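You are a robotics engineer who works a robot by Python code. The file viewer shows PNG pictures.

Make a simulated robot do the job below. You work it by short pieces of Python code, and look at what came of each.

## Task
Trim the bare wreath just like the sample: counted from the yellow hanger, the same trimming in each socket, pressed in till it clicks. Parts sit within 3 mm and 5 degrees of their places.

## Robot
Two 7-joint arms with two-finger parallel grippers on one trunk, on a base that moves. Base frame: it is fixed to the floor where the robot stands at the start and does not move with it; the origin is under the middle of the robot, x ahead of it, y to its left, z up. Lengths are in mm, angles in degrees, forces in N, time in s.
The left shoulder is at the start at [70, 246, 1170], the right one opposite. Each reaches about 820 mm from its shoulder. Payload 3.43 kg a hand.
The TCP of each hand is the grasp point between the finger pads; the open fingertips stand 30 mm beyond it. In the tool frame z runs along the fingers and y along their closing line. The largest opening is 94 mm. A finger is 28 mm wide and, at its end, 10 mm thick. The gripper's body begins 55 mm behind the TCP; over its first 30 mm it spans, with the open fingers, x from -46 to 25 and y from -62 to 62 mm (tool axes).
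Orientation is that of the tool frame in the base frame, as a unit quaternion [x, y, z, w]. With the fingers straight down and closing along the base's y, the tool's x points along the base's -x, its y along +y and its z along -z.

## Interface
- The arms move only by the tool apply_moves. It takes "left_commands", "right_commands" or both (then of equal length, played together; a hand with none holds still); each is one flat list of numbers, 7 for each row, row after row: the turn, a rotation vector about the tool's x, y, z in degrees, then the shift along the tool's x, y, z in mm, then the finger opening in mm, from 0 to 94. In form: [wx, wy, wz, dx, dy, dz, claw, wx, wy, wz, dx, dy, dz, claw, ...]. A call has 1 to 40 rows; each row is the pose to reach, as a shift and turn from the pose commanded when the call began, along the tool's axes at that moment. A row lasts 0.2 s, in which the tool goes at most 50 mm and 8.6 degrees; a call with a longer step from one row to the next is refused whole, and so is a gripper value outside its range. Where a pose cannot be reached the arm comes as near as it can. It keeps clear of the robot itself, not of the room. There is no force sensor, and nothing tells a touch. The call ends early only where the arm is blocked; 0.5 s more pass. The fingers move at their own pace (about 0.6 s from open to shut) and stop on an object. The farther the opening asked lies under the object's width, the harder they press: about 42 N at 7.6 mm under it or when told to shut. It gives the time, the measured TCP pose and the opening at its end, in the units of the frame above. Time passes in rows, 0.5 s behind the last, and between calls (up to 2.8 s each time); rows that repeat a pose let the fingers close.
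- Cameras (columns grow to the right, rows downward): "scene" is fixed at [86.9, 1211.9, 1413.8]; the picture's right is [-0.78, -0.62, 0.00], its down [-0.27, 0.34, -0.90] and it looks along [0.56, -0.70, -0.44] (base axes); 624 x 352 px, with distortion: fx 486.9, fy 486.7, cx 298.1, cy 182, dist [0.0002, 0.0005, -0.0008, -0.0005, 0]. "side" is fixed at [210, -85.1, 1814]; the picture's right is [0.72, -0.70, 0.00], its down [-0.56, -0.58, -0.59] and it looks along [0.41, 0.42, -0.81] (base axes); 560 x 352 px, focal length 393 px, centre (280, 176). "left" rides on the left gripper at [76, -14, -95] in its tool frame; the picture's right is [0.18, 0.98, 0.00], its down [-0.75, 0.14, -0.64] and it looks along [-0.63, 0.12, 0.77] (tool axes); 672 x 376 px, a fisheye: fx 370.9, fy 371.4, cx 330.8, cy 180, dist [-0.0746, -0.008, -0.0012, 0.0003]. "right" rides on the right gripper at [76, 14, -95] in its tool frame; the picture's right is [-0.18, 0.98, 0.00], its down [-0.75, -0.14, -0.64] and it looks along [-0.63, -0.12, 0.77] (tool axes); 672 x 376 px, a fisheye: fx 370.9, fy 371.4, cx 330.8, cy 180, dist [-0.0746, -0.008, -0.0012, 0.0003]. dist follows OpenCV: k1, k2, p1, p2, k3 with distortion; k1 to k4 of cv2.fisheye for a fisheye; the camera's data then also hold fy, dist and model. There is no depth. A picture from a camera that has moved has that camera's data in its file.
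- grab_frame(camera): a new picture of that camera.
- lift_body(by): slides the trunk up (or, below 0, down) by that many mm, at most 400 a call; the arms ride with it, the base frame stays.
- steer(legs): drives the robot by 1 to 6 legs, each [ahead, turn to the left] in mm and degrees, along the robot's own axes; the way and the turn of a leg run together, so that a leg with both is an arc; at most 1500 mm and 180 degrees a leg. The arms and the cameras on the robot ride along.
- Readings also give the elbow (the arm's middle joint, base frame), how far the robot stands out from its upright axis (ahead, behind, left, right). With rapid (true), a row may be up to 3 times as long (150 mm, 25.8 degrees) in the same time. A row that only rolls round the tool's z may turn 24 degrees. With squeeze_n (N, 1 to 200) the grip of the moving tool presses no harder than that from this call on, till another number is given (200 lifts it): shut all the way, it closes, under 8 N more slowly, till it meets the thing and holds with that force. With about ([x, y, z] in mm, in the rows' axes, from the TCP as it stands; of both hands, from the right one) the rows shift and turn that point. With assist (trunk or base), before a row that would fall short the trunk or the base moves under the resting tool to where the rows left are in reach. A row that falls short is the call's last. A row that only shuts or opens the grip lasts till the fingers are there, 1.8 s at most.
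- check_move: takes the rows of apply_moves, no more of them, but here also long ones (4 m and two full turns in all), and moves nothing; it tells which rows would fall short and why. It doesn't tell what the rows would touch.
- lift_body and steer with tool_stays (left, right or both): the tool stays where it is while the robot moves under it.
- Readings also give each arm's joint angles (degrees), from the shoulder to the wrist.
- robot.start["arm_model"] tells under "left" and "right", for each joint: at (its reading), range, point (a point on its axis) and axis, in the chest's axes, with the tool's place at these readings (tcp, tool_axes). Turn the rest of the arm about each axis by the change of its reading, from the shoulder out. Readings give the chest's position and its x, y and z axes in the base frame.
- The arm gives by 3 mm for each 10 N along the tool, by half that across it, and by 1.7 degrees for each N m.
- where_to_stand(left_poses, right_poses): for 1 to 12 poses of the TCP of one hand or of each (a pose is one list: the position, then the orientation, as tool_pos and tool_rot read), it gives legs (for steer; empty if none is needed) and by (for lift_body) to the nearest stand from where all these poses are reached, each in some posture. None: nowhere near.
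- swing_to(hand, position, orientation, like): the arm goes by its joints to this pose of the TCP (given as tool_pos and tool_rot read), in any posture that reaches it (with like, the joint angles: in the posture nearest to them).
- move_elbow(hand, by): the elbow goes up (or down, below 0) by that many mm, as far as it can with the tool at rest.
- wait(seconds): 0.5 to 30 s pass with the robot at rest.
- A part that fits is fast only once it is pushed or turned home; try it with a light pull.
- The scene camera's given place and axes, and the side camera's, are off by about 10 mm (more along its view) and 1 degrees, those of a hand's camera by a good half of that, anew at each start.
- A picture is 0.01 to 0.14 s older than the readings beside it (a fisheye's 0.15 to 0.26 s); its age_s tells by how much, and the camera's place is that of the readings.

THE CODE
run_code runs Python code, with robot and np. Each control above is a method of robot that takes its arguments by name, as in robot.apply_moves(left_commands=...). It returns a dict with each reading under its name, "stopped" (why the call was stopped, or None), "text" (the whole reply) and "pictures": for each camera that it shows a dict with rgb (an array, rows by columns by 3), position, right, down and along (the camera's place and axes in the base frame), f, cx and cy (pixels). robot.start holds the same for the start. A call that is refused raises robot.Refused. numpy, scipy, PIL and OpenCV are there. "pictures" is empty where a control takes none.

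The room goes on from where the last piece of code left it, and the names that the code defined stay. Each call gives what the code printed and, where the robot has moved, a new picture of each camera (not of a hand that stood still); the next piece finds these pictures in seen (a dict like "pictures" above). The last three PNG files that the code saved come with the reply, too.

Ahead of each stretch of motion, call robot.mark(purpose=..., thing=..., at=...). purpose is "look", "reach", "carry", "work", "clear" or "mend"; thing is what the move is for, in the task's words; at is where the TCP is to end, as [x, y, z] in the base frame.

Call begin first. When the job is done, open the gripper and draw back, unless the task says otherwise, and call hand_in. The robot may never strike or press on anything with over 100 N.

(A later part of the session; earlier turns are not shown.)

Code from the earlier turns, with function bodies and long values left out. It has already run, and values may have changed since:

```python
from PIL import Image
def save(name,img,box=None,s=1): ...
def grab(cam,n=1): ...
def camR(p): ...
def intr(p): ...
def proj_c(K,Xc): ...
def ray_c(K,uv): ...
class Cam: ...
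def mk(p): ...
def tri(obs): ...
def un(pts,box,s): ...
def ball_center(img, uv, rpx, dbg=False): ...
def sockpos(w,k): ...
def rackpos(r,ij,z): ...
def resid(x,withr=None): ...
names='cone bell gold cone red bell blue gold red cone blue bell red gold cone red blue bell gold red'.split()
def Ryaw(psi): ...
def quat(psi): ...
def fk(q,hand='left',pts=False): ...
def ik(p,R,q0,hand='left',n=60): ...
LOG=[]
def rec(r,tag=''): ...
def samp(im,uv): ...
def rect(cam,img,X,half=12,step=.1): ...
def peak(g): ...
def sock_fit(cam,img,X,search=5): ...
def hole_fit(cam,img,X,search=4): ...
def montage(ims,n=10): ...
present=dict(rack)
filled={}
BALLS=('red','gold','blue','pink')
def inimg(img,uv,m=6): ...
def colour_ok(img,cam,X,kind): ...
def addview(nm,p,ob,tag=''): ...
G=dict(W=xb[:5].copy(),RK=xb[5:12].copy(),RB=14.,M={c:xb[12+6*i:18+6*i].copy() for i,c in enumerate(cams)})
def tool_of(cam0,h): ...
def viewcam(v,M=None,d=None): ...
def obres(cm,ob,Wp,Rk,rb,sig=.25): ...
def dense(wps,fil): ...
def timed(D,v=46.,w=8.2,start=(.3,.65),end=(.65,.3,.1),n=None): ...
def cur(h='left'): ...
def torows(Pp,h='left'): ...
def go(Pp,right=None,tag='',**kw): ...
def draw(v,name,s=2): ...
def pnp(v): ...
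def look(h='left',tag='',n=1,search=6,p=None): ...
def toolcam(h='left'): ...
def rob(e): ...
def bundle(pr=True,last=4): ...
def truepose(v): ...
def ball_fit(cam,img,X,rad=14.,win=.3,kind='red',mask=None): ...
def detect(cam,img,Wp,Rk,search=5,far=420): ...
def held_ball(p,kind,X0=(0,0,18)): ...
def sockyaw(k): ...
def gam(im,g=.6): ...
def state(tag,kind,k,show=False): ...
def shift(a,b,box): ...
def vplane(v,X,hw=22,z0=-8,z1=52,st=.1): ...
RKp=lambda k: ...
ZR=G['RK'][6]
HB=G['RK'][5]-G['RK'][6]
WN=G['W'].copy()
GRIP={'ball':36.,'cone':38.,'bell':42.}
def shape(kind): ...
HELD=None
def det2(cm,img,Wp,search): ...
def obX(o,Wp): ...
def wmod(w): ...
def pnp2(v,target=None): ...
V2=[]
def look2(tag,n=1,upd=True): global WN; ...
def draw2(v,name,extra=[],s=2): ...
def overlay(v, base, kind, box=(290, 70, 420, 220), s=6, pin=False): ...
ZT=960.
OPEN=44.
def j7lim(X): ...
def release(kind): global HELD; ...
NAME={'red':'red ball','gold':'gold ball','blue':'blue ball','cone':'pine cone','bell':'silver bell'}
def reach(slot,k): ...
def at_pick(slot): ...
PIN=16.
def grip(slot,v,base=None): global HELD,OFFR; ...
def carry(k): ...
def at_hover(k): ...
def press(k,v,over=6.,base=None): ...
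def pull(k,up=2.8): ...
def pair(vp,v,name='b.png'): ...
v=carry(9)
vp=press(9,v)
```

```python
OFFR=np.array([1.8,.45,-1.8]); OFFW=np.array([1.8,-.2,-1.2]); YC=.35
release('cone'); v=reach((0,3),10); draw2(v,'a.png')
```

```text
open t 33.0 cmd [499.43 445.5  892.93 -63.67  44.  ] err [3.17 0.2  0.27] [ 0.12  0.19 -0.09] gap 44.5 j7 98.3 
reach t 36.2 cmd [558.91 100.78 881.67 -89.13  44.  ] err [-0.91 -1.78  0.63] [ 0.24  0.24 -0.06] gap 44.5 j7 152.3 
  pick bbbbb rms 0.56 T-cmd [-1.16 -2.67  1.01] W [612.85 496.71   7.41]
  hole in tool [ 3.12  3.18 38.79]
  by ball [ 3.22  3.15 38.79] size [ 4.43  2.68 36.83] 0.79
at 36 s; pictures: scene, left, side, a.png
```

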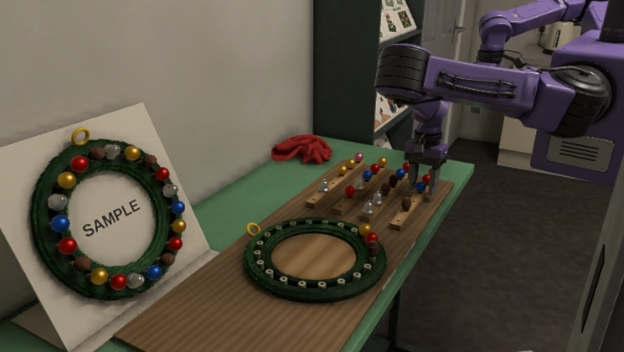

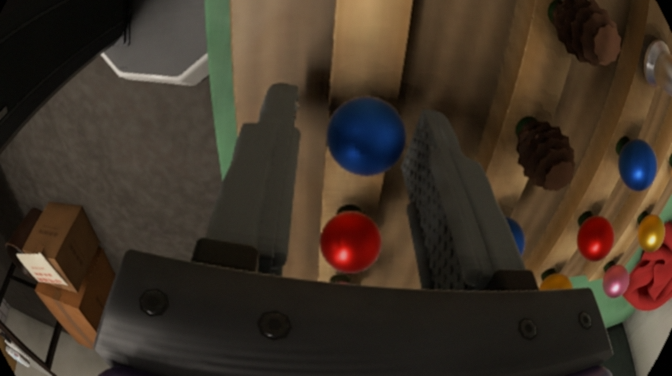

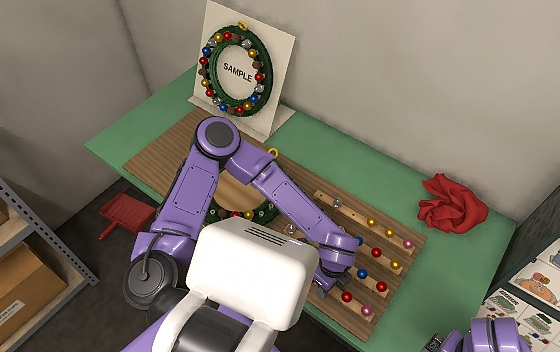

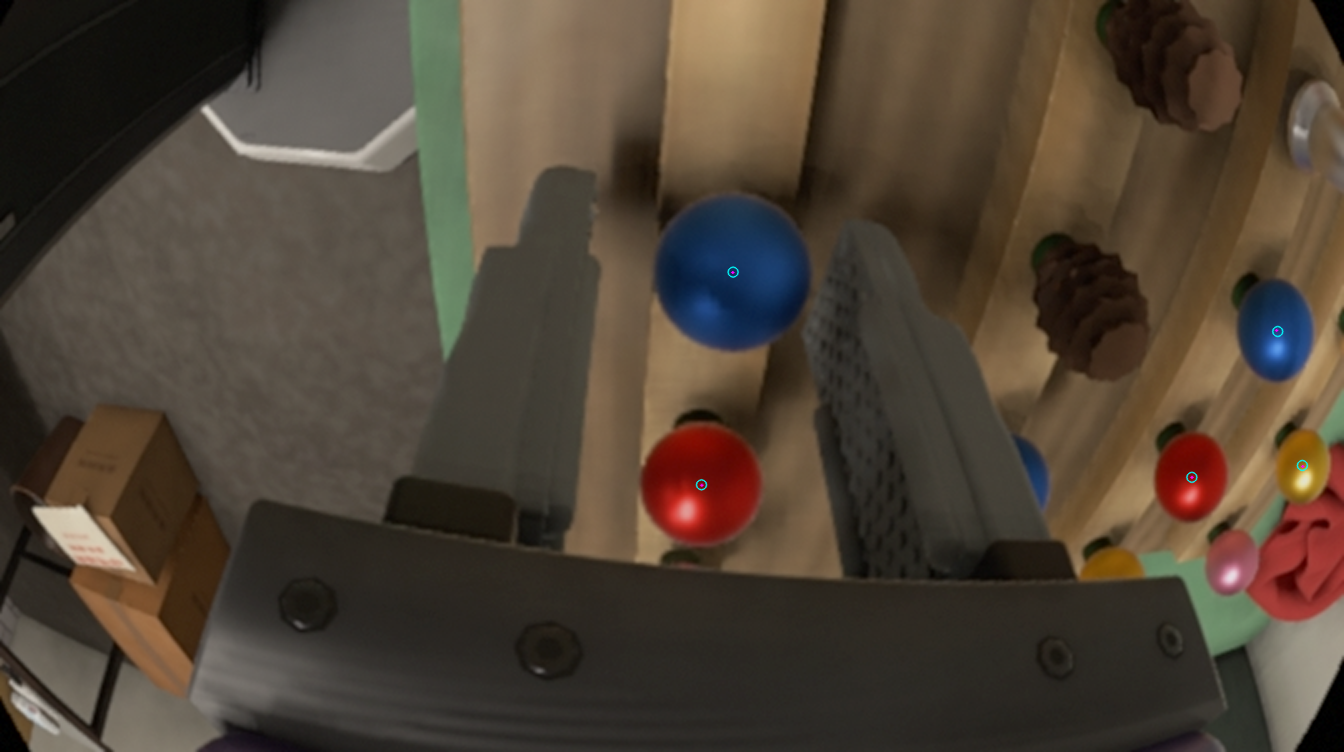

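```python
print(LOG[-1]['left_joint angles'],LOG[-1]['chest position'],LOG[-1]['chest axes'],LOG[-1]['robot x, y, heading'],LOG[-1]['left_elbow'])
v=at_pick((0,3))
```

```text
[104.6, 35.4, 57.9, 121.1, 67.5, 75.5, 152.3] [175.2, -1.1, 1171.8] [[1.0, -0.0019, -0.0002], [0.0019, 1.0, -0.0002], [0.0002, 0.0002, 1.0]] [170.3, -2.5, 0.0] [493.9, 391.8, 1220.2]
  pick bbbb rms 0.33 T-cmd [-1.15 -2.59  1.24] W [612.85 496.71   7.41]
  hole in tool [ 3.    3.17 39.03]
  by ball [ 3.1   3.17 39.03] size [ 4.33  2.69 37.04] 0.83
at 36 s; pictures: none, as the robot has not moved
```

```python
L=LOG[-1]; print(np.array(L['chest axes']).T@fk(L['left_joint angles'])[0]+L['chest position']-L['cmd'][:3])
def nudge(slot,v,base=None):
    kind=present[slot]; base=np.array(v['base'] if base is None else base); c=cur(); e=base-[0,YC,GRIP[shape(kind)]]
    c[:3]+=Ryaw(c[3])@e; c[4]=36; robot.mark(purpose='reach',thing=NAME[kind],at=c[:3].tolist()); go([c],tag='nudge'); return at_pick(slot)
def at_hover(k):
    v=look2('hover',2); kind=HELD['kind']
    if not HELD.get('adj'): HELD['base']=HELD['base']-[0,0,1.1]; HELD['adj']=1
    if kind in BALLS:
        uv,al,q,Bs=held_ball(dict(rgb=v['img']),kind); b2=toolcam().onz(uv,HELD['base'][2]-HB)[0]+[0,0,HB]; print('  held',HELD['base'],'by ball',b2,'size',Bs+[0,0,HB],round(q,2))
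        if q>.5: HELD['base']=b2
    st=v['Rt'].T@(sockpos(v['W'],k)-v['T']); print('  socket in tool',st,'seen' if any(o[0]=='s' and o[1]==k for o in v['ob']) else 'NOT SEEN','base',HELD['base']); v['st']=st
    return v
v=nudge((0,3),v)
if abs(v['base'][1]-YC)<1.5:
    grip((0,3),v); v=carry(10); Image.fromarray(overlay(v,HELD['base'],'blue',pin=True)).save('b.png')
```

```text
[-0.72 -2.58 -0.01]
nudge t 37.4 cmd [561.69 103.93 878.63 -89.13  36.  ] err [ 2.21 -0.83 -0.23] [ 0.16  0.33 -0.06] gap 36.4 j7 151.6 
  pick bbbb rms 0.38 T-cmd [-0.72 -1.7  -1.91] W [612.85 496.71   7.41]
  hole in tool [-0.96 -0.09 32.86]
  by ball [-0.94 -0.   32.86] size [ 0.35 -0.42 30.99] 0.68
close t 38.2 cmd [561.69 103.93 878.63 -89.13   0.  ] err [ 2.31 -1.03 -0.23] [ 0.16  0.33 -0.06] gap 26.2 j7 151.6 
carry t 41.6 cmd [490.42 482.17 911.88 -81.67   0.  ] err [ 2.38  1.13 -0.28] [-0.16 -0.01 -0.38] gap 26.2 j7 68.9 
  hover sssssssp rms 0.23 T-cmd [3.05 1.69 1.34] W [612.64 497.4    7.39]
  held [-0.94  0.35 31.76] by ball [-0.35  0.05 31.76] size [ 1.82 -0.66 28.63] 0.53
  socket in tool [-1.6  -1.13 61.41] seen base [-0.35  0.05 31.76]
at 42 s; pictures: scene, left, side, b.png
```

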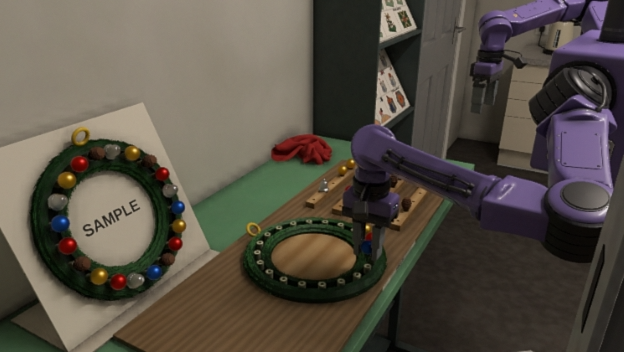

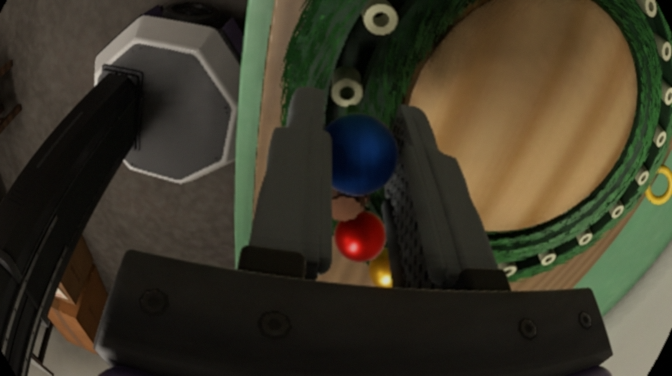

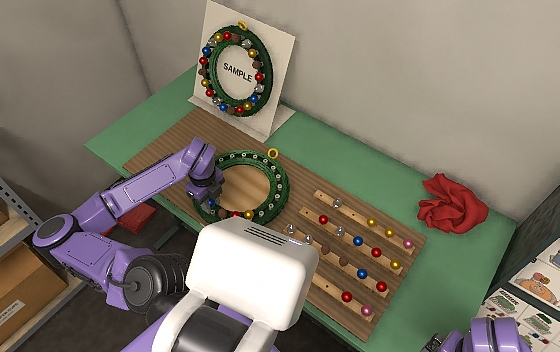

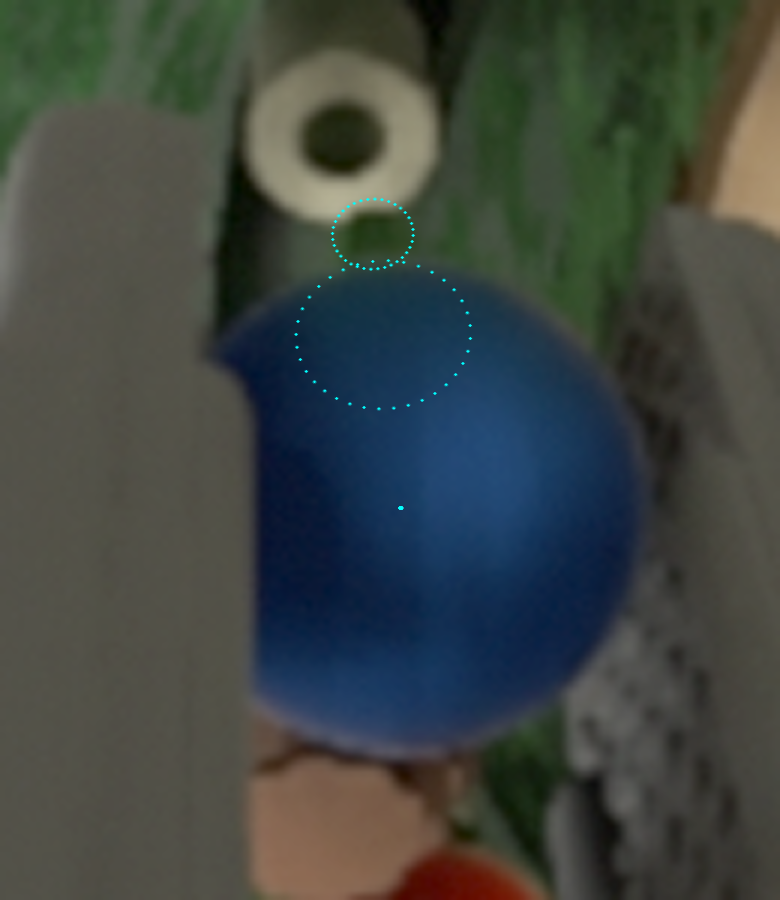

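```python
def approach(k,v,gap_to=5.5,frac=1.):
    dv=v['Rt']@(v['st']-HELD['base']); c=cur(); gap=-dv[2]-PIN; a=c.copy(); a[:2]+=dv[:2]*frac; a[2]-=(gap-gap_to)*.65; b=a.copy(); b[2]=c[2]-(gap-gap_to)
    robot.mark(purpose='carry',thing=NAME[HELD['kind']],at=b[:3].tolist()); print('  dv',dv); go([a,b],tag='near')
    v=look2('near',2); v['st']=v['Rt'].T@(sockpos(v['W'],k)-v['T']); print('  socket in tool',v['st'],'seen' if any(o[0]=='s' and o[1]==k for o in v['ob']) else 'NOT SEEN','base',HELD['base']); return v
HELD['base']=np.array([-1.,.35,31.6])
v=approach(10,v,5.5,.7); Image.fromarray(overlay(v,HELD['base'],'blue',pin=True)).save('b.png')
```

```text
dv [ -1.42  -0.94 -29.8 ]
near t 42.3 cmd [489.42 481.51 903.57 -81.67   0.  ] err [2.98 0.99 1.33] [-0.16 -0.01 -0.38] gap 26.2 j7 69.5 
  near ssssssp rms 0.25 T-cmd [2.31 0.78 0.26] W [611.62 496.07   7.46]
  socket in tool [-1.6  -0.48 52.03] seen base [-1.    0.35 31.6 ]
at 42 s; pictures: scene, left, side, b.png
```

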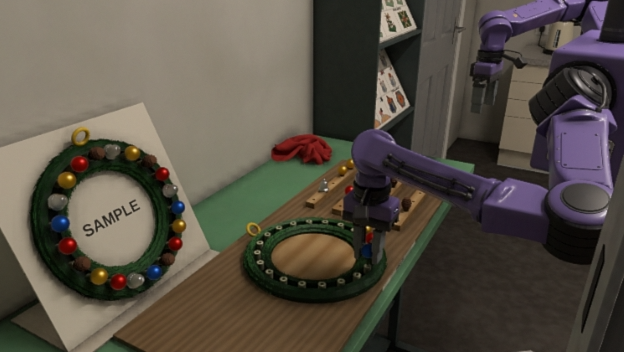

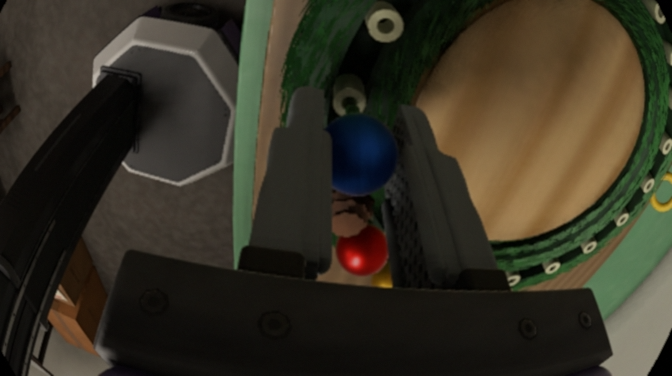

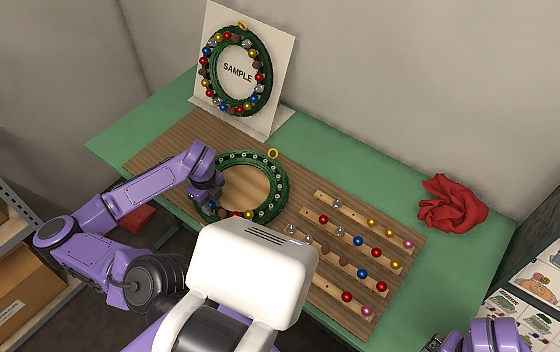

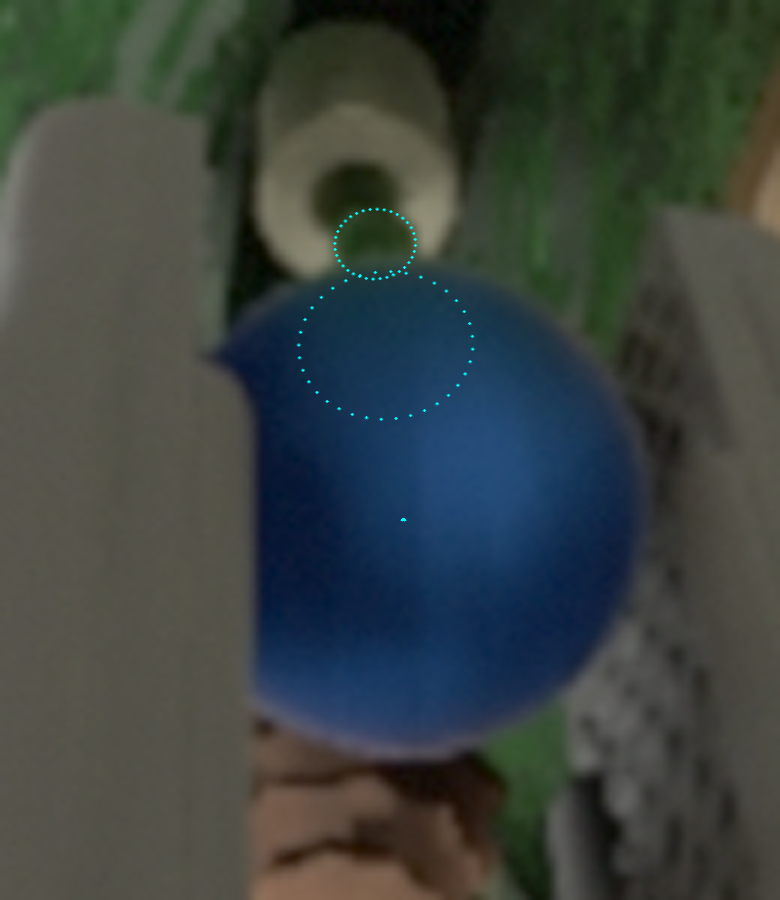

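```python
def press(k,v,over=6.,base=None):
    kind=HELD['kind']; b=HELD['base'] if base is None else np.array(base); dv=v['Rt']@(v['st']-b); c=cur(); seat=c[2]+dv[2]; gap=-dv[2]-PIN
    assert np.hypot(*dv[:2])<5 and 1<gap<17,(dv,gap)
    zs=([c[2]-gap*.4,c[2]-gap*.8] if gap>6 else [c[2]-gap*.4])+[seat+PIN-2,seat+PIN-7,seat+3,seat-2.5,seat-over]
    PL=np.array([[*(c[:2]+dv[:2]),z,c[3],0] for i,z in enumerate(zs)])
    robot.mark(purpose='work',thing=NAME[kind],at=[*PL[-1,:2].tolist(),float(seat)]); print('  dv',dv)
    go(PL,tag='press'); HELD['seat']=seat; HELD['offz']=v['T'][2]-c[2]; filled[k]='?'
    vp=look2('press',2); st=vp['Rt'].T@(sockpos(vp['W'],k)-vp['T']); print('  socket-base in tool',st-b); HELD['vp']=vp; HELD['res']=st-b
    return vp
def pull(k,up=2.8):
    vp=HELD['vp']; c=cur(); offz=.5*(HELD['offz']-1.3); neutral=vp['T'][2]-offz
    a=c.copy(); a[2]=neutral; b=c.copy(); b[2]=neutral+up; go([a,b],tag='pull'); v=look2('pull',2)
    o0={o[:2]:o[2] for o in vp['ob']}; sh=[(o[0],o[1],np.round(o[2]-o0[o[:2]],1).tolist()) for o in v['ob'] if o[:2] in o0]
    cm=viewcam(vp); cu=Cam(cm.K,cm.C+[0,0,up],cm.R); S=sockpos(vp['W'],k); ex=cu.proj(S-[0,0,8])[0]-cm.proj(S-[0,0,8])[0]
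    s_=shift(vp['img'],v['img'],(328,45,392,100)); print('  wreath shift by the socket',s_,'if loose',ex,'others',sh[:6],'chest z',LOG[-2]['chest position'][2],LOG[-1]['chest position'][2])
    v['held']=s_ is not None and abs(s_[1])<.3*abs(ex[1]); filled[k]=HELD['kind']; print('  HOLDS' if v['held'] else '  DOUBT'); return v
def seat(k,v):
    vp=press(k,v)
    if abs(HELD['res'][2])<2.2 and np.hypot(*HELD['res'][:2])<2.5: vq=pull(k); pair(vp,vq); return vq['held']
    pair(v,vp); print('NOT SEATED?'); return False
seat(10,v)
```

```text
dv [ -0.74  -0.82 -20.43]
press t 43.7 cmd [488.68 480.68 877.15 -81.67   0.  ] err [3.62 0.72 8.35] [ 0.19 -0.31 -0.38] gap 26.2 j7 71.2 
  press sssss rms 0.45 T-cmd [ 2.86 -0.14  7.24] W [612.17 495.72   7.54]
  socket-base in tool [ 0.21 -0.01  0.97]
pull t 44.4 cmd [488.68 480.68 887.71 -81.67   0.  ] err [ 3.72  0.82 -2.21] [-0.06 -0.25 -0.31] gap 26.2 j7 71.0 
  pull sssss rms 0.49 T-cmd [ 3.04  0.19 -3.01] W [612.37 495.61   7.4 ]
  wreath shift by the socket [-0.29 -0.05] if loose [-0.38 -3.43] others [('s', 0, [-0.1, -0.3]), ('s', 1, [-0.6, -0.1]), ('s', 2, [-0.2, -0.5]), ('s', 3, [-0.5, -0.3]), ('s', 11, [-0.2, -0.0])] chest z 1173.5 1170.9
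  HOLDS
at 44 s; pictures: scene, left, side, b.png
```

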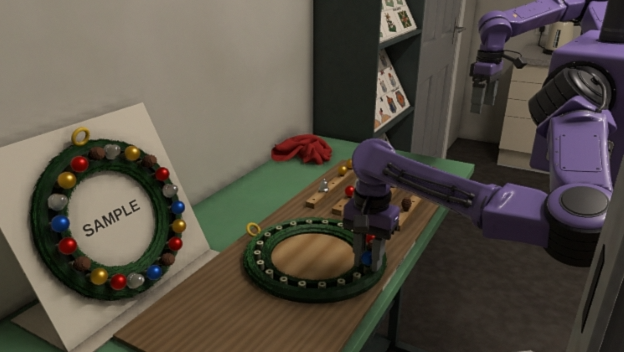

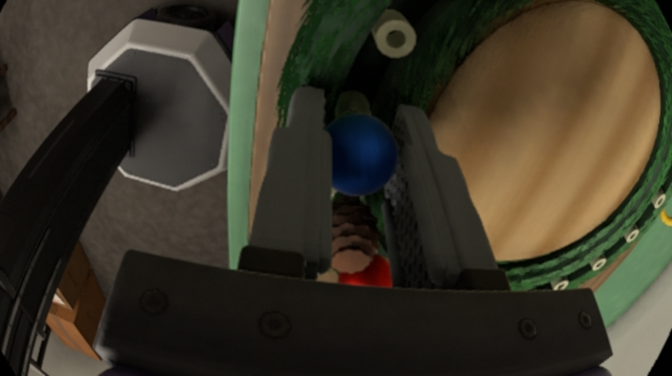

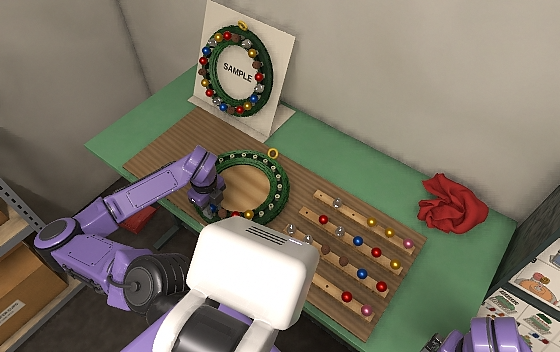

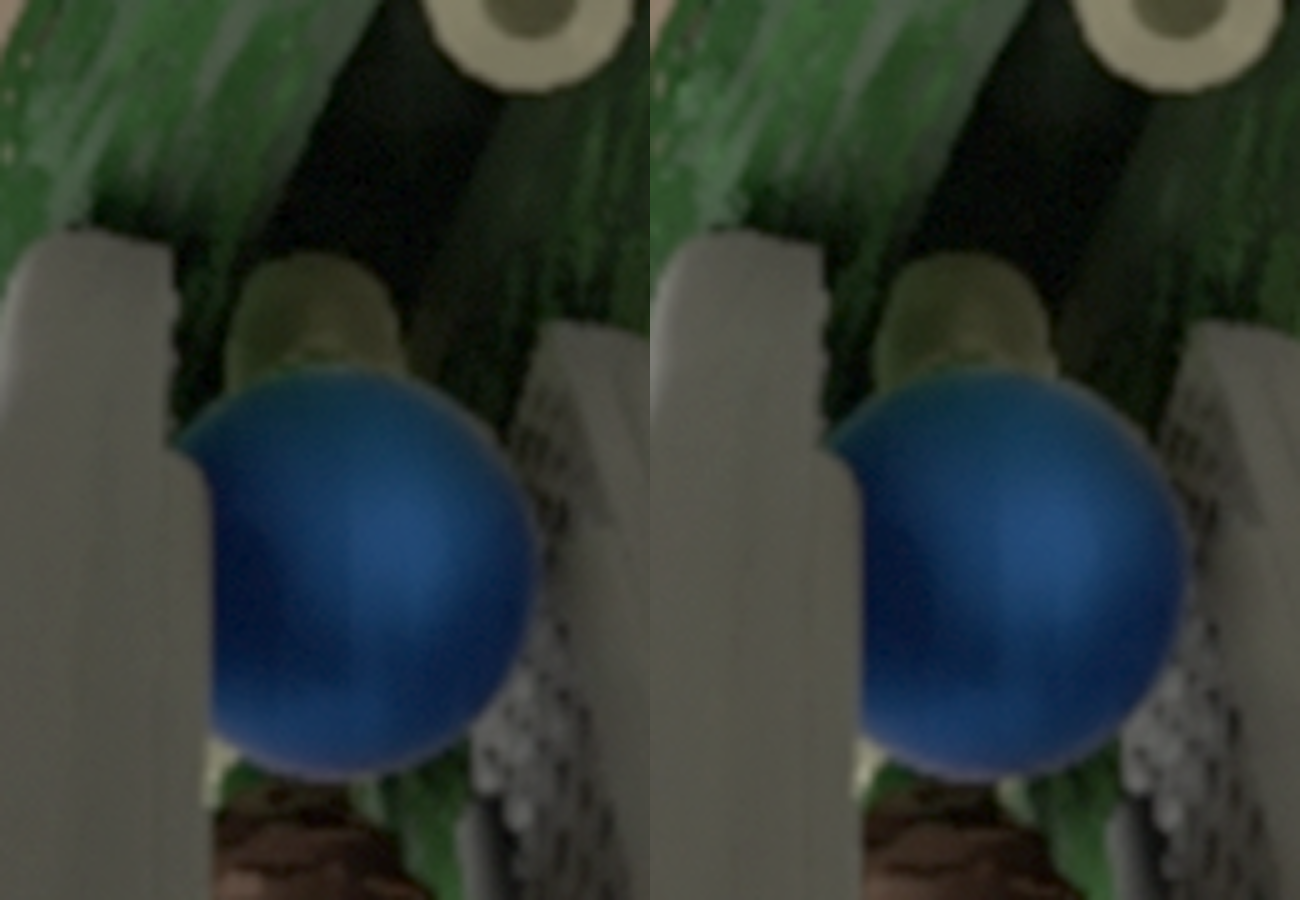

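```python
def release(kind):
    global HELD
    before=V2[-1]['img']; c=cur(); c[4]=OPEN; robot.mark(purpose='clear',thing=NAME[kind],at=c[:3].tolist()); go([c],tag='open'); HELD=None
    p=grab('left',1); print('  spring-back px',shift(before,p['rgb'],(328,45,392,100))); return p
END=(.75,.55,.38,.22,.1)
def reach(slot,k):
    kind=present[slot]; assert kind==names[k]; X=rackpos(G['RK'],slot,ZR); c=cur()
    ps=float(np.clip((c[3]+sockyaw(k))/2,-135,min(-35,j7lim(X)))); tgt=X+[0,0,GRIP[shape(kind)]]-OFFR
    PL=timed(dense([c,[c[0],c[1],ZT,c[3],OPEN],[tgt[0],tgt[1],ZT,ps,OPEN],[*tgt,ps,OPEN]],[(32,40),(40,32)]),start=(.3,.7),end=END)
    t=robot.check_move(left_commands=torows(PL))['text']
    if not t.startswith('every row'): print(PL); raise RuntimeError(t)
    robot.mark(purpose='reach',thing=NAME[kind],at=tgt.tolist()); go(PL,tag='reach')
    return at_pick(slot)
def carry(k):
    kind=HELD['kind']; c=cur(); ps=sockyaw(k); b=HELD['base']; tgt=sockpos(WN,k)-Ryaw(ps)@(b+[0,0,PIN+7])-OFFW
    zt=ZT+b[2]-36
    PL=timed(dense([c,[c[0],c[1],zt,c[3],0],[tgt[0],tgt[1],zt,ps,0],[*tgt,ps,0]],[(40,40),(40,24)]),start=(.2,.5,.8),end=END)
    t=robot.check_move(left_commands=torows(PL))['text']
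    if not t.startswith('every row'): print(PL); raise RuntimeError(t)
    robot.mark(purpose='carry',thing=NAME[kind],at=tgt.tolist()); r=go(PL,tag='carry')
    if abs(r['left_finger_gap']-HELD['gap'])>1.5: raise RuntimeError('gap changed')
    return at_hover(k)
OFFW=np.array([2.3,.4,-.8]); OFFR=np.array([1.6,.3,-1.6])
release('blue'); v=reach((1,0),11); draw2(v,'a.png'); Image.fromarray(overlay(v,v['base'],'bell')).save('b.png')
```

```text
open t 45.0 cmd [488.68 480.68 887.71 -81.67  44.  ] err [ 2.42 -1.08  0.19] [ 0.25 -0.06 -0.31] gap 44.0 j7 71.3 
  spring-back px [ 2.48 -1.3 ]
reach t 47.9 cmd [609.61 279.42 887.47 -90.67  44.  ] err [ 3.09 -0.02 -0.77] [ 0.16 -0.16 -0.14] gap 44.0 j7 118.0 
  pick hhhh rms 0.40 T-cmd [ 0.82  0.63 -0.44] W [612.37 495.61   7.4 ]
  hole in tool [-0.35  0.83 43.16]
at 48 s; pictures: scene, left, side, a.png, b.png
```

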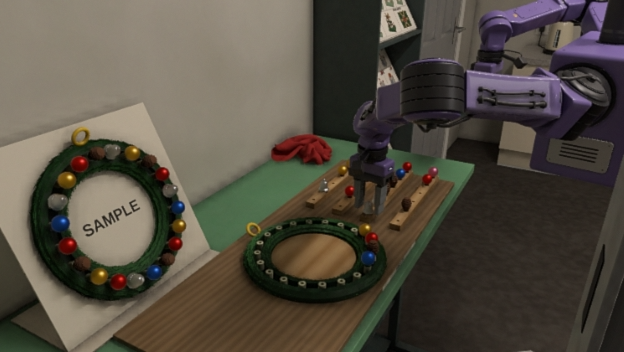

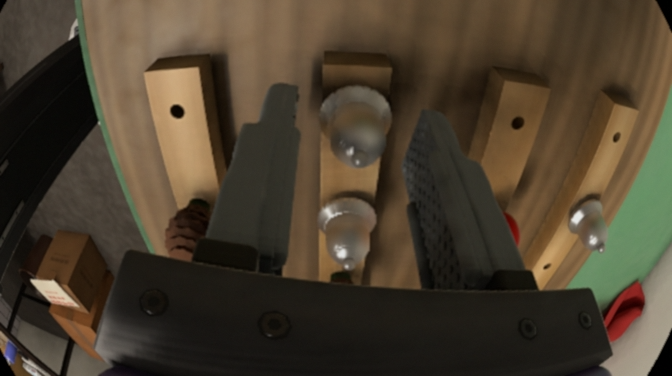

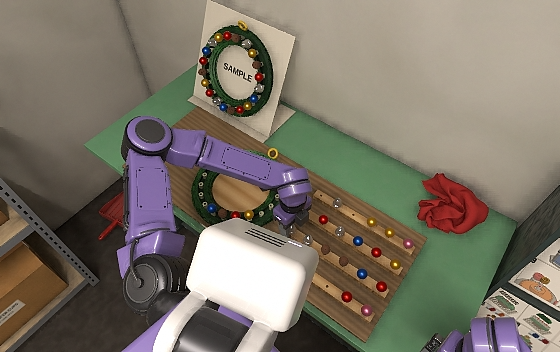

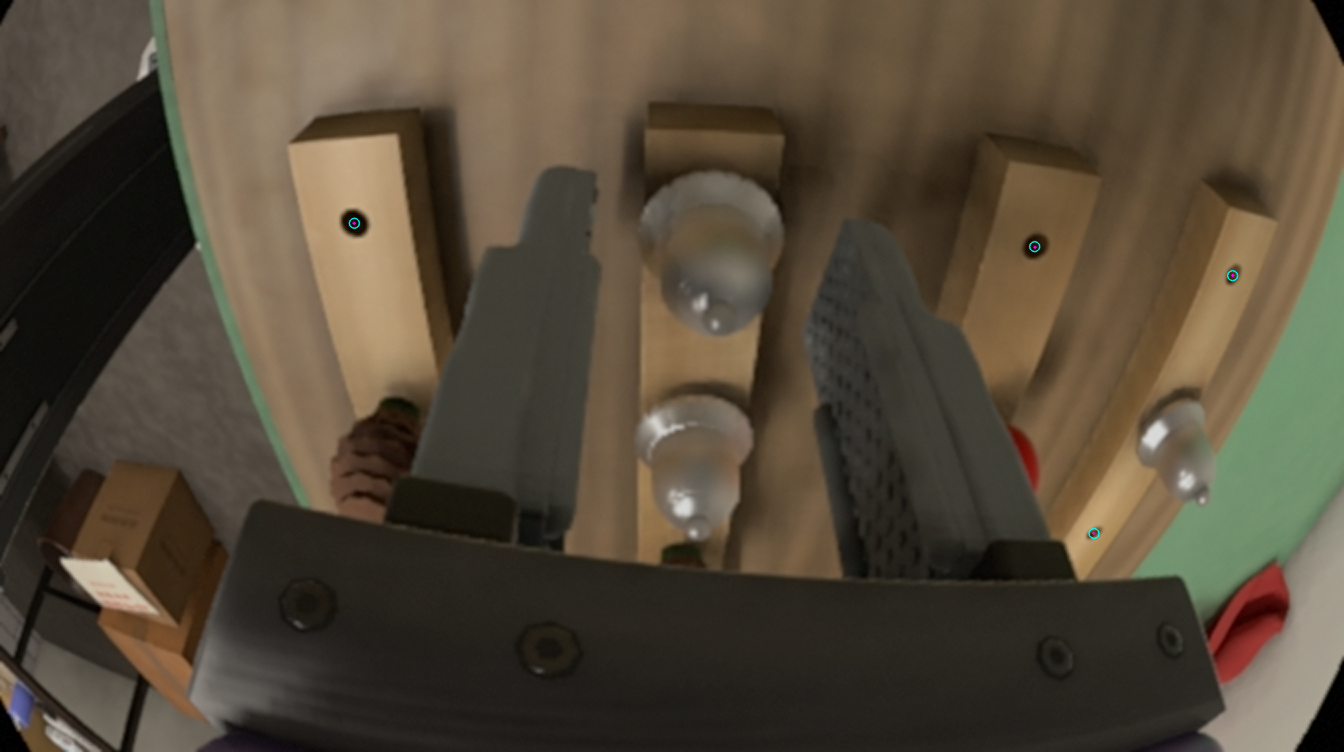

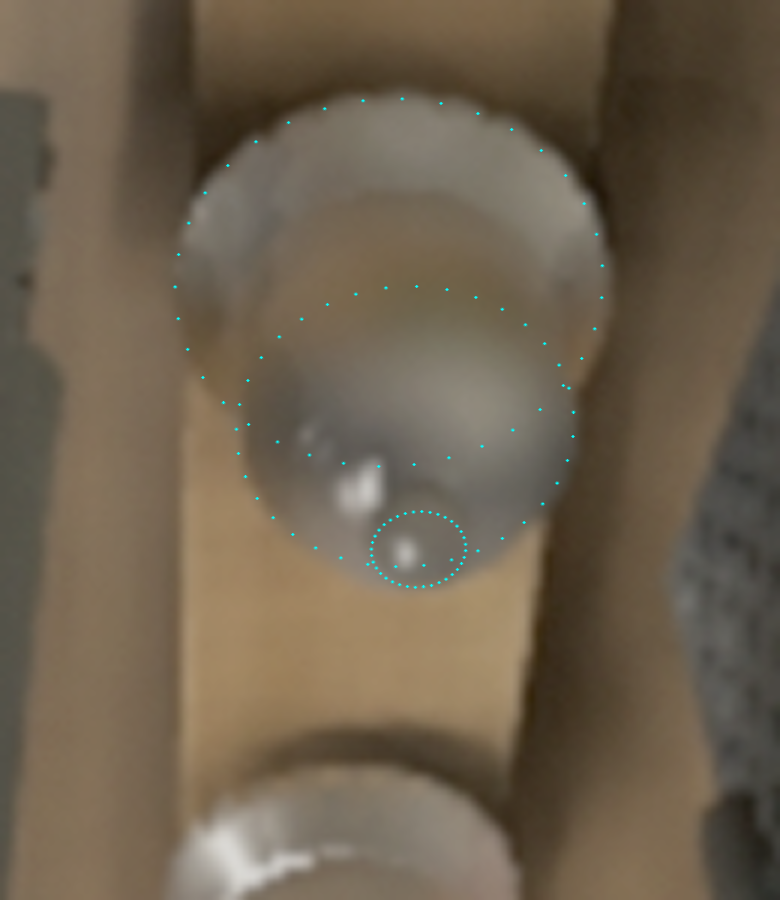

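```python
v0=v; grip((1,0),v,[-.1,.9,43.2]); v=look2('closed',2); print(v['Rt'].T@(rackpos(G['RK'],(1,0),ZR)-v['T']))
Image.fromarray(overlay(v,HELD['base'],'bell')).save('b.png'); save('a.png',gam(grab('scene',4)['rgb']),(345,175,405,235),14)
```

```text
close t 49.0 cmd [609.61 279.42 887.47 -90.67   0.  ] err [ 2.69 -1.02  1.43] [ 0.24 -0.41 -0.31] gap 19.3 j7 118.0 
  closed hhhh rms 0.21 T-cmd [ 1.15  0.42 -1.07] W [612.37 495.61   7.4 ]
[-0.15  0.37 42.53]
at 49 s; pictures: scene, left, side, b.png, a.png
```

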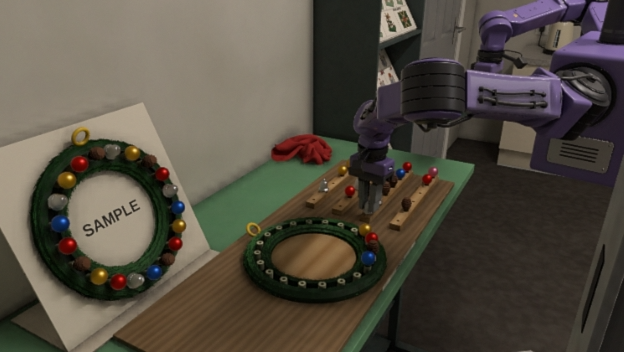

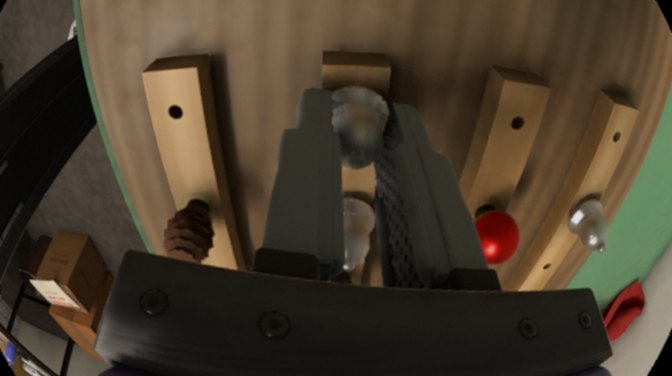

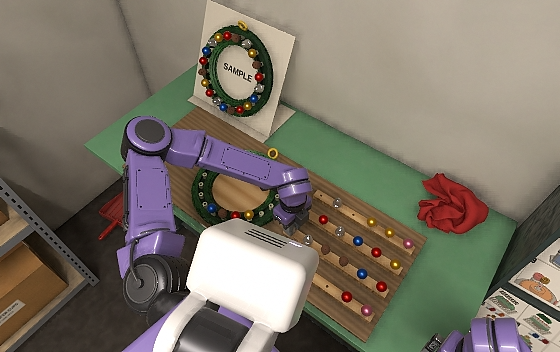

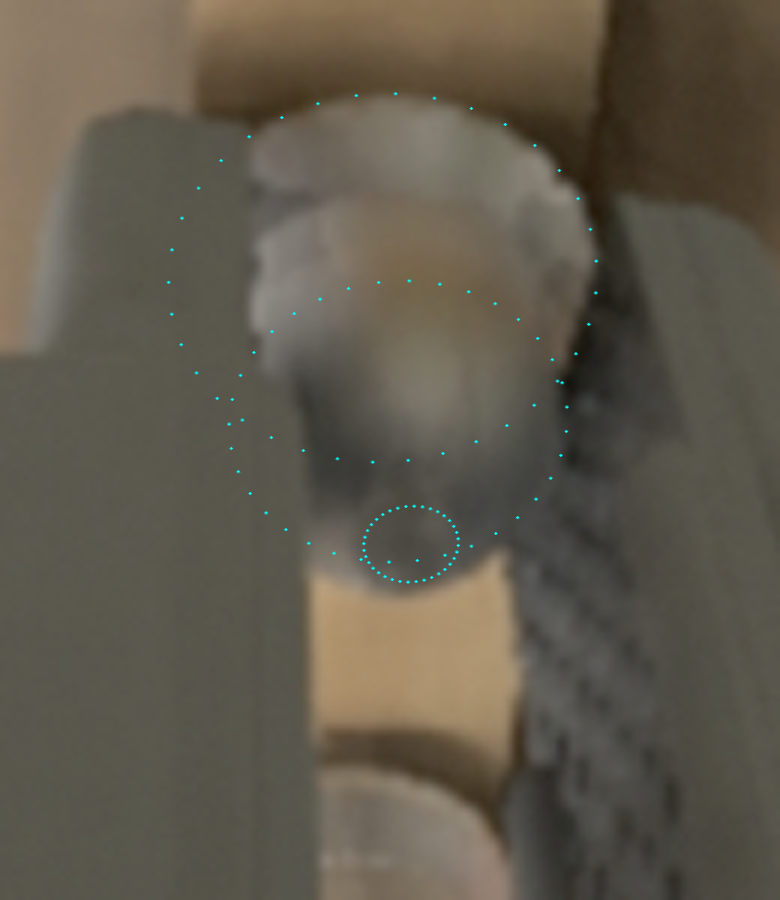

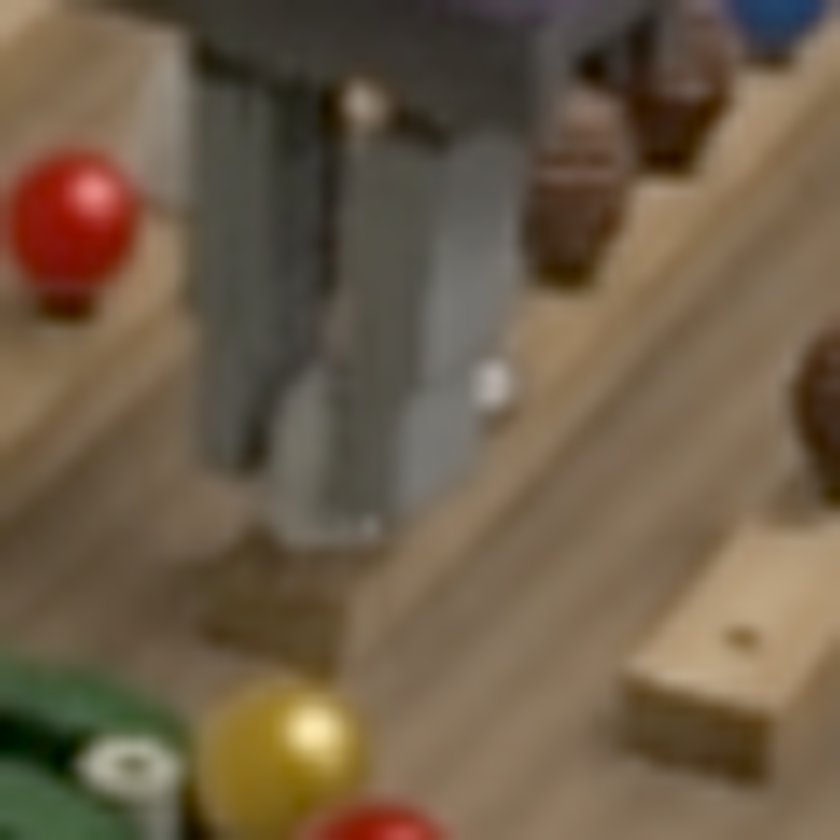

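```python
vcl=v; HELD['base']=np.array([-.1,.4,42.6]); HELD['adj']=1
v=carry(11); draw2(v,'a.png'); Image.fromarray(np.hstack([overlay(vcl,HELD['base'],'bell',(300,50,410,190)),overlay(v,HELD['base'],'bell',(300,50,410,190))])).save('b.png')
save('c.png',gam(grab('scene',6)['rgb']),(325,225,385,285),14)
```

```text
carry t 52.1 cmd [490.6  517.66 918.22 -99.67   0.  ] err [3.1  0.14 0.98] [-0.18 -0.15 -0.15] gap 18.9 j7 42.7 
  hover sssssss rms 0.22 T-cmd [ 2.79  0.05 -1.29] W [612.41 495.32   7.4 ]
  socket in tool [ 0.16 -0.17 65.11] NOT SEEN base [-0.1  0.4 42.6]
at 52 s; pictures: scene, left, side, a.png, b.png, c.png
```

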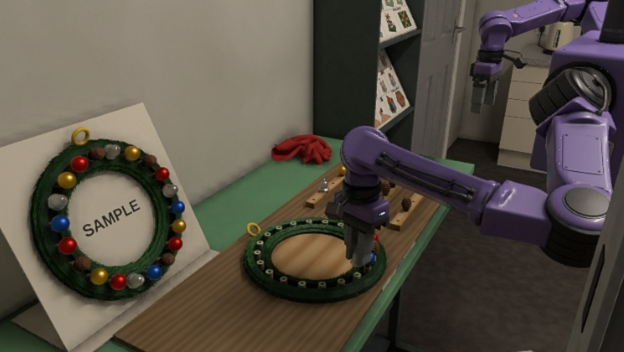

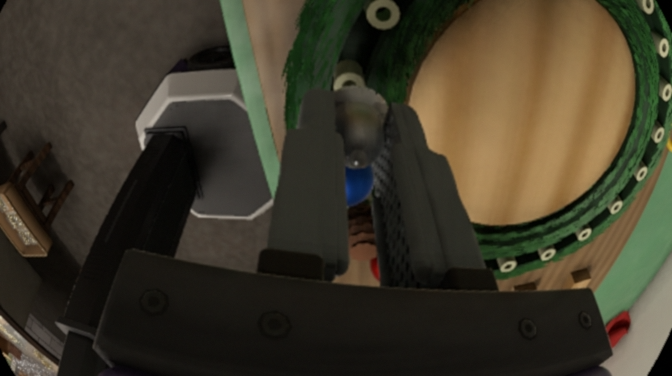

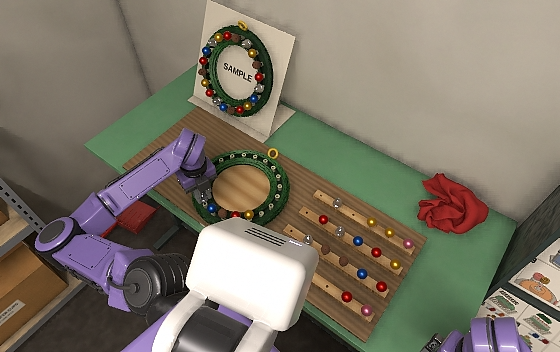

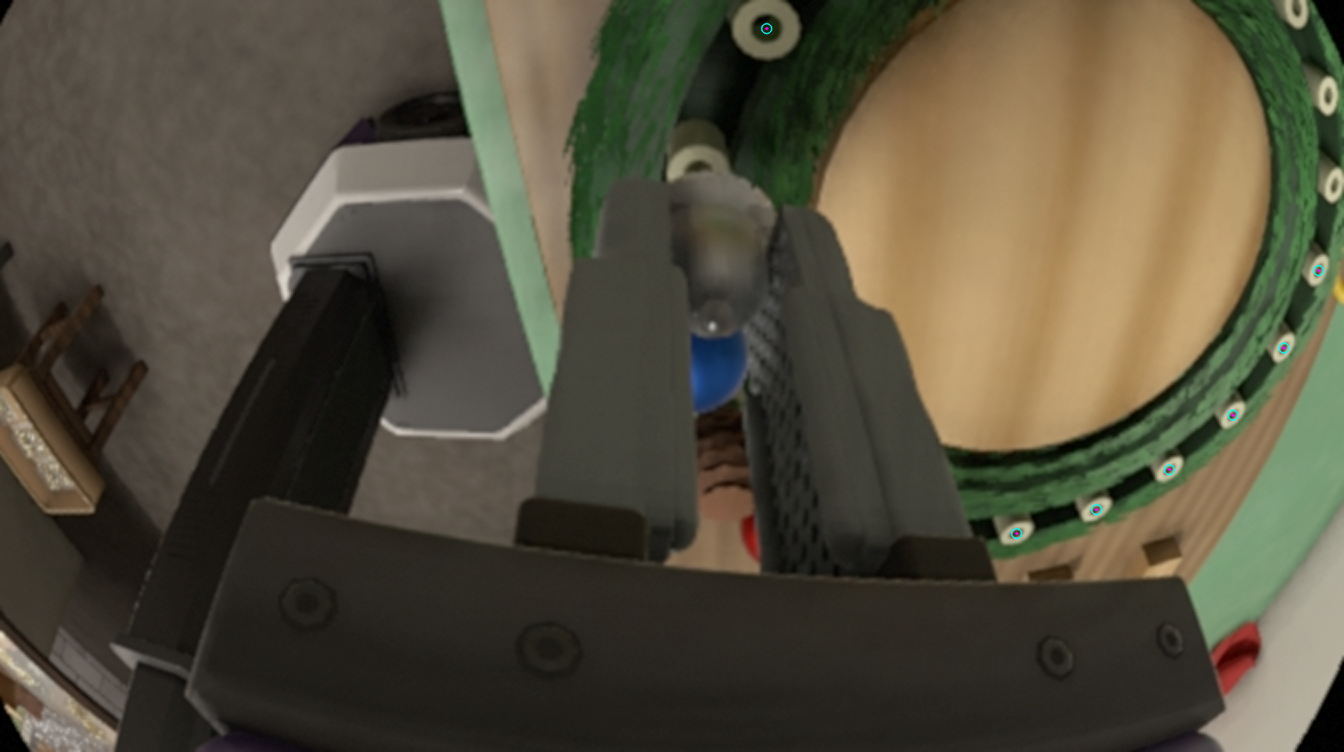

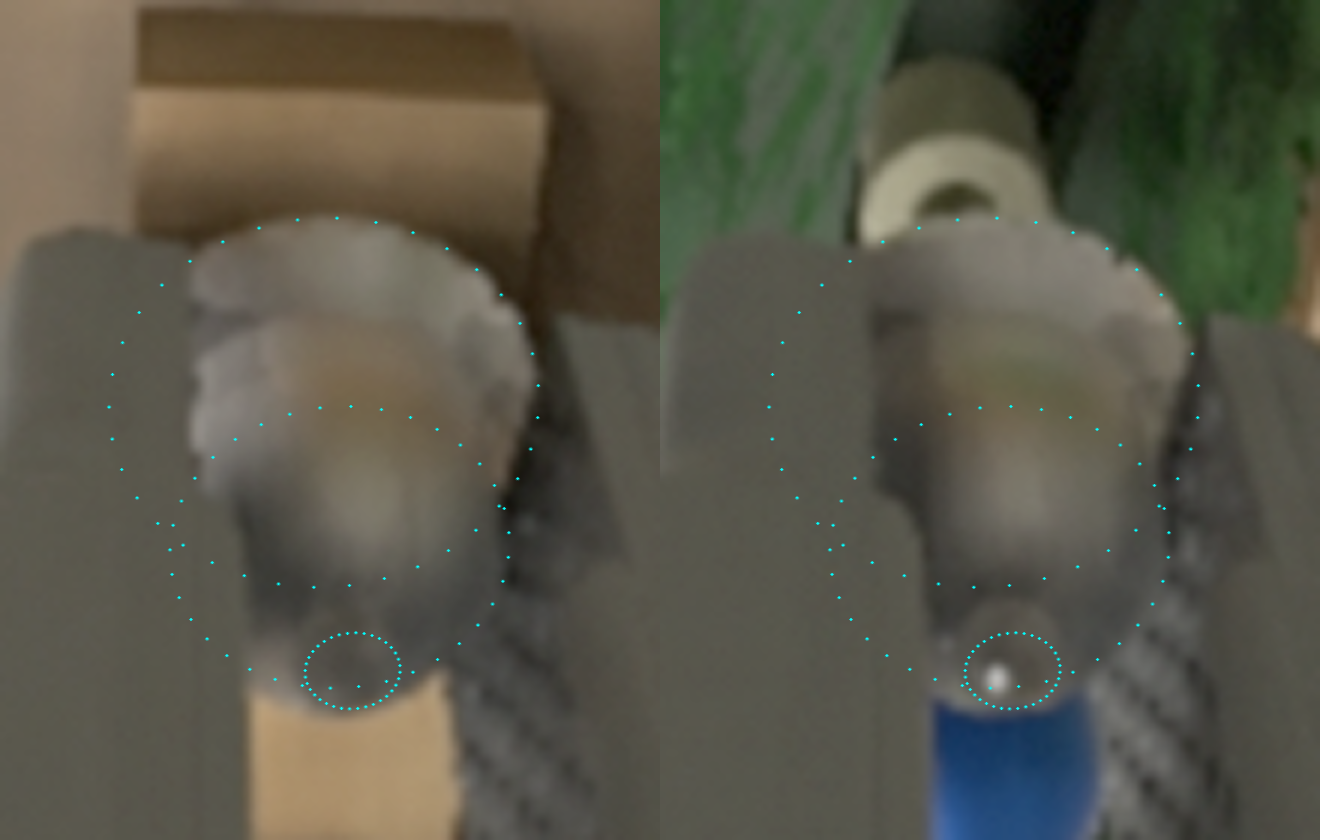

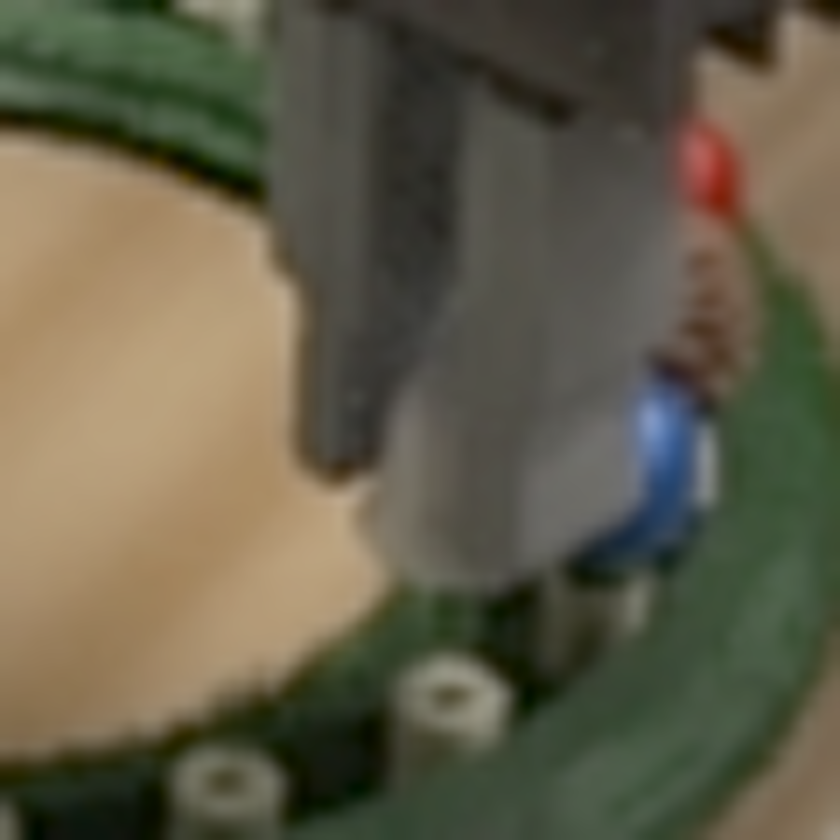

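```python
seat(11,v)
```

```text
dv [ -0.49   0.25 -22.51]
press t 53.8 cmd [490.11 517.91 889.71 -99.67   0.  ] err [ 3.59 -0.21  6.79] [ 0.22 -0.26  0.01] gap 18.9 j7 44.3 
  press sssss rms 0.20 T-cmd [2.47 0.12 5.57] W [612.09 495.46   7.43]
  socket-base in tool [-0.26 -0.04  0.87]
pull t 54.8 cmd [490.11 517.91 899.38 -99.67   0.  ] err [ 3.69 -0.31 -2.18] [ 0.07 -0.09 -0.15] gap 18.9 j7 44.1 
  pull sssss rms 0.34 T-cmd [ 2.11  0.89 -3.11] W [611.68 495.89   7.46]
  wreath shift by the socket [-0.03 -0.06] if loose [-0.35 -3.  ] others [('s', 1, [0.0, 0.4]), ('s', 2, [-0.2, 0.5]), ('s', 3, [-0.2, 0.2]), ('s', 4, [-0.2, 0.1]), ('s', 12, [0.2, 0.1])] chest z 1170.9 1170.5
  HOLDS
at 55 s; pictures: scene, left, side, b.png
```

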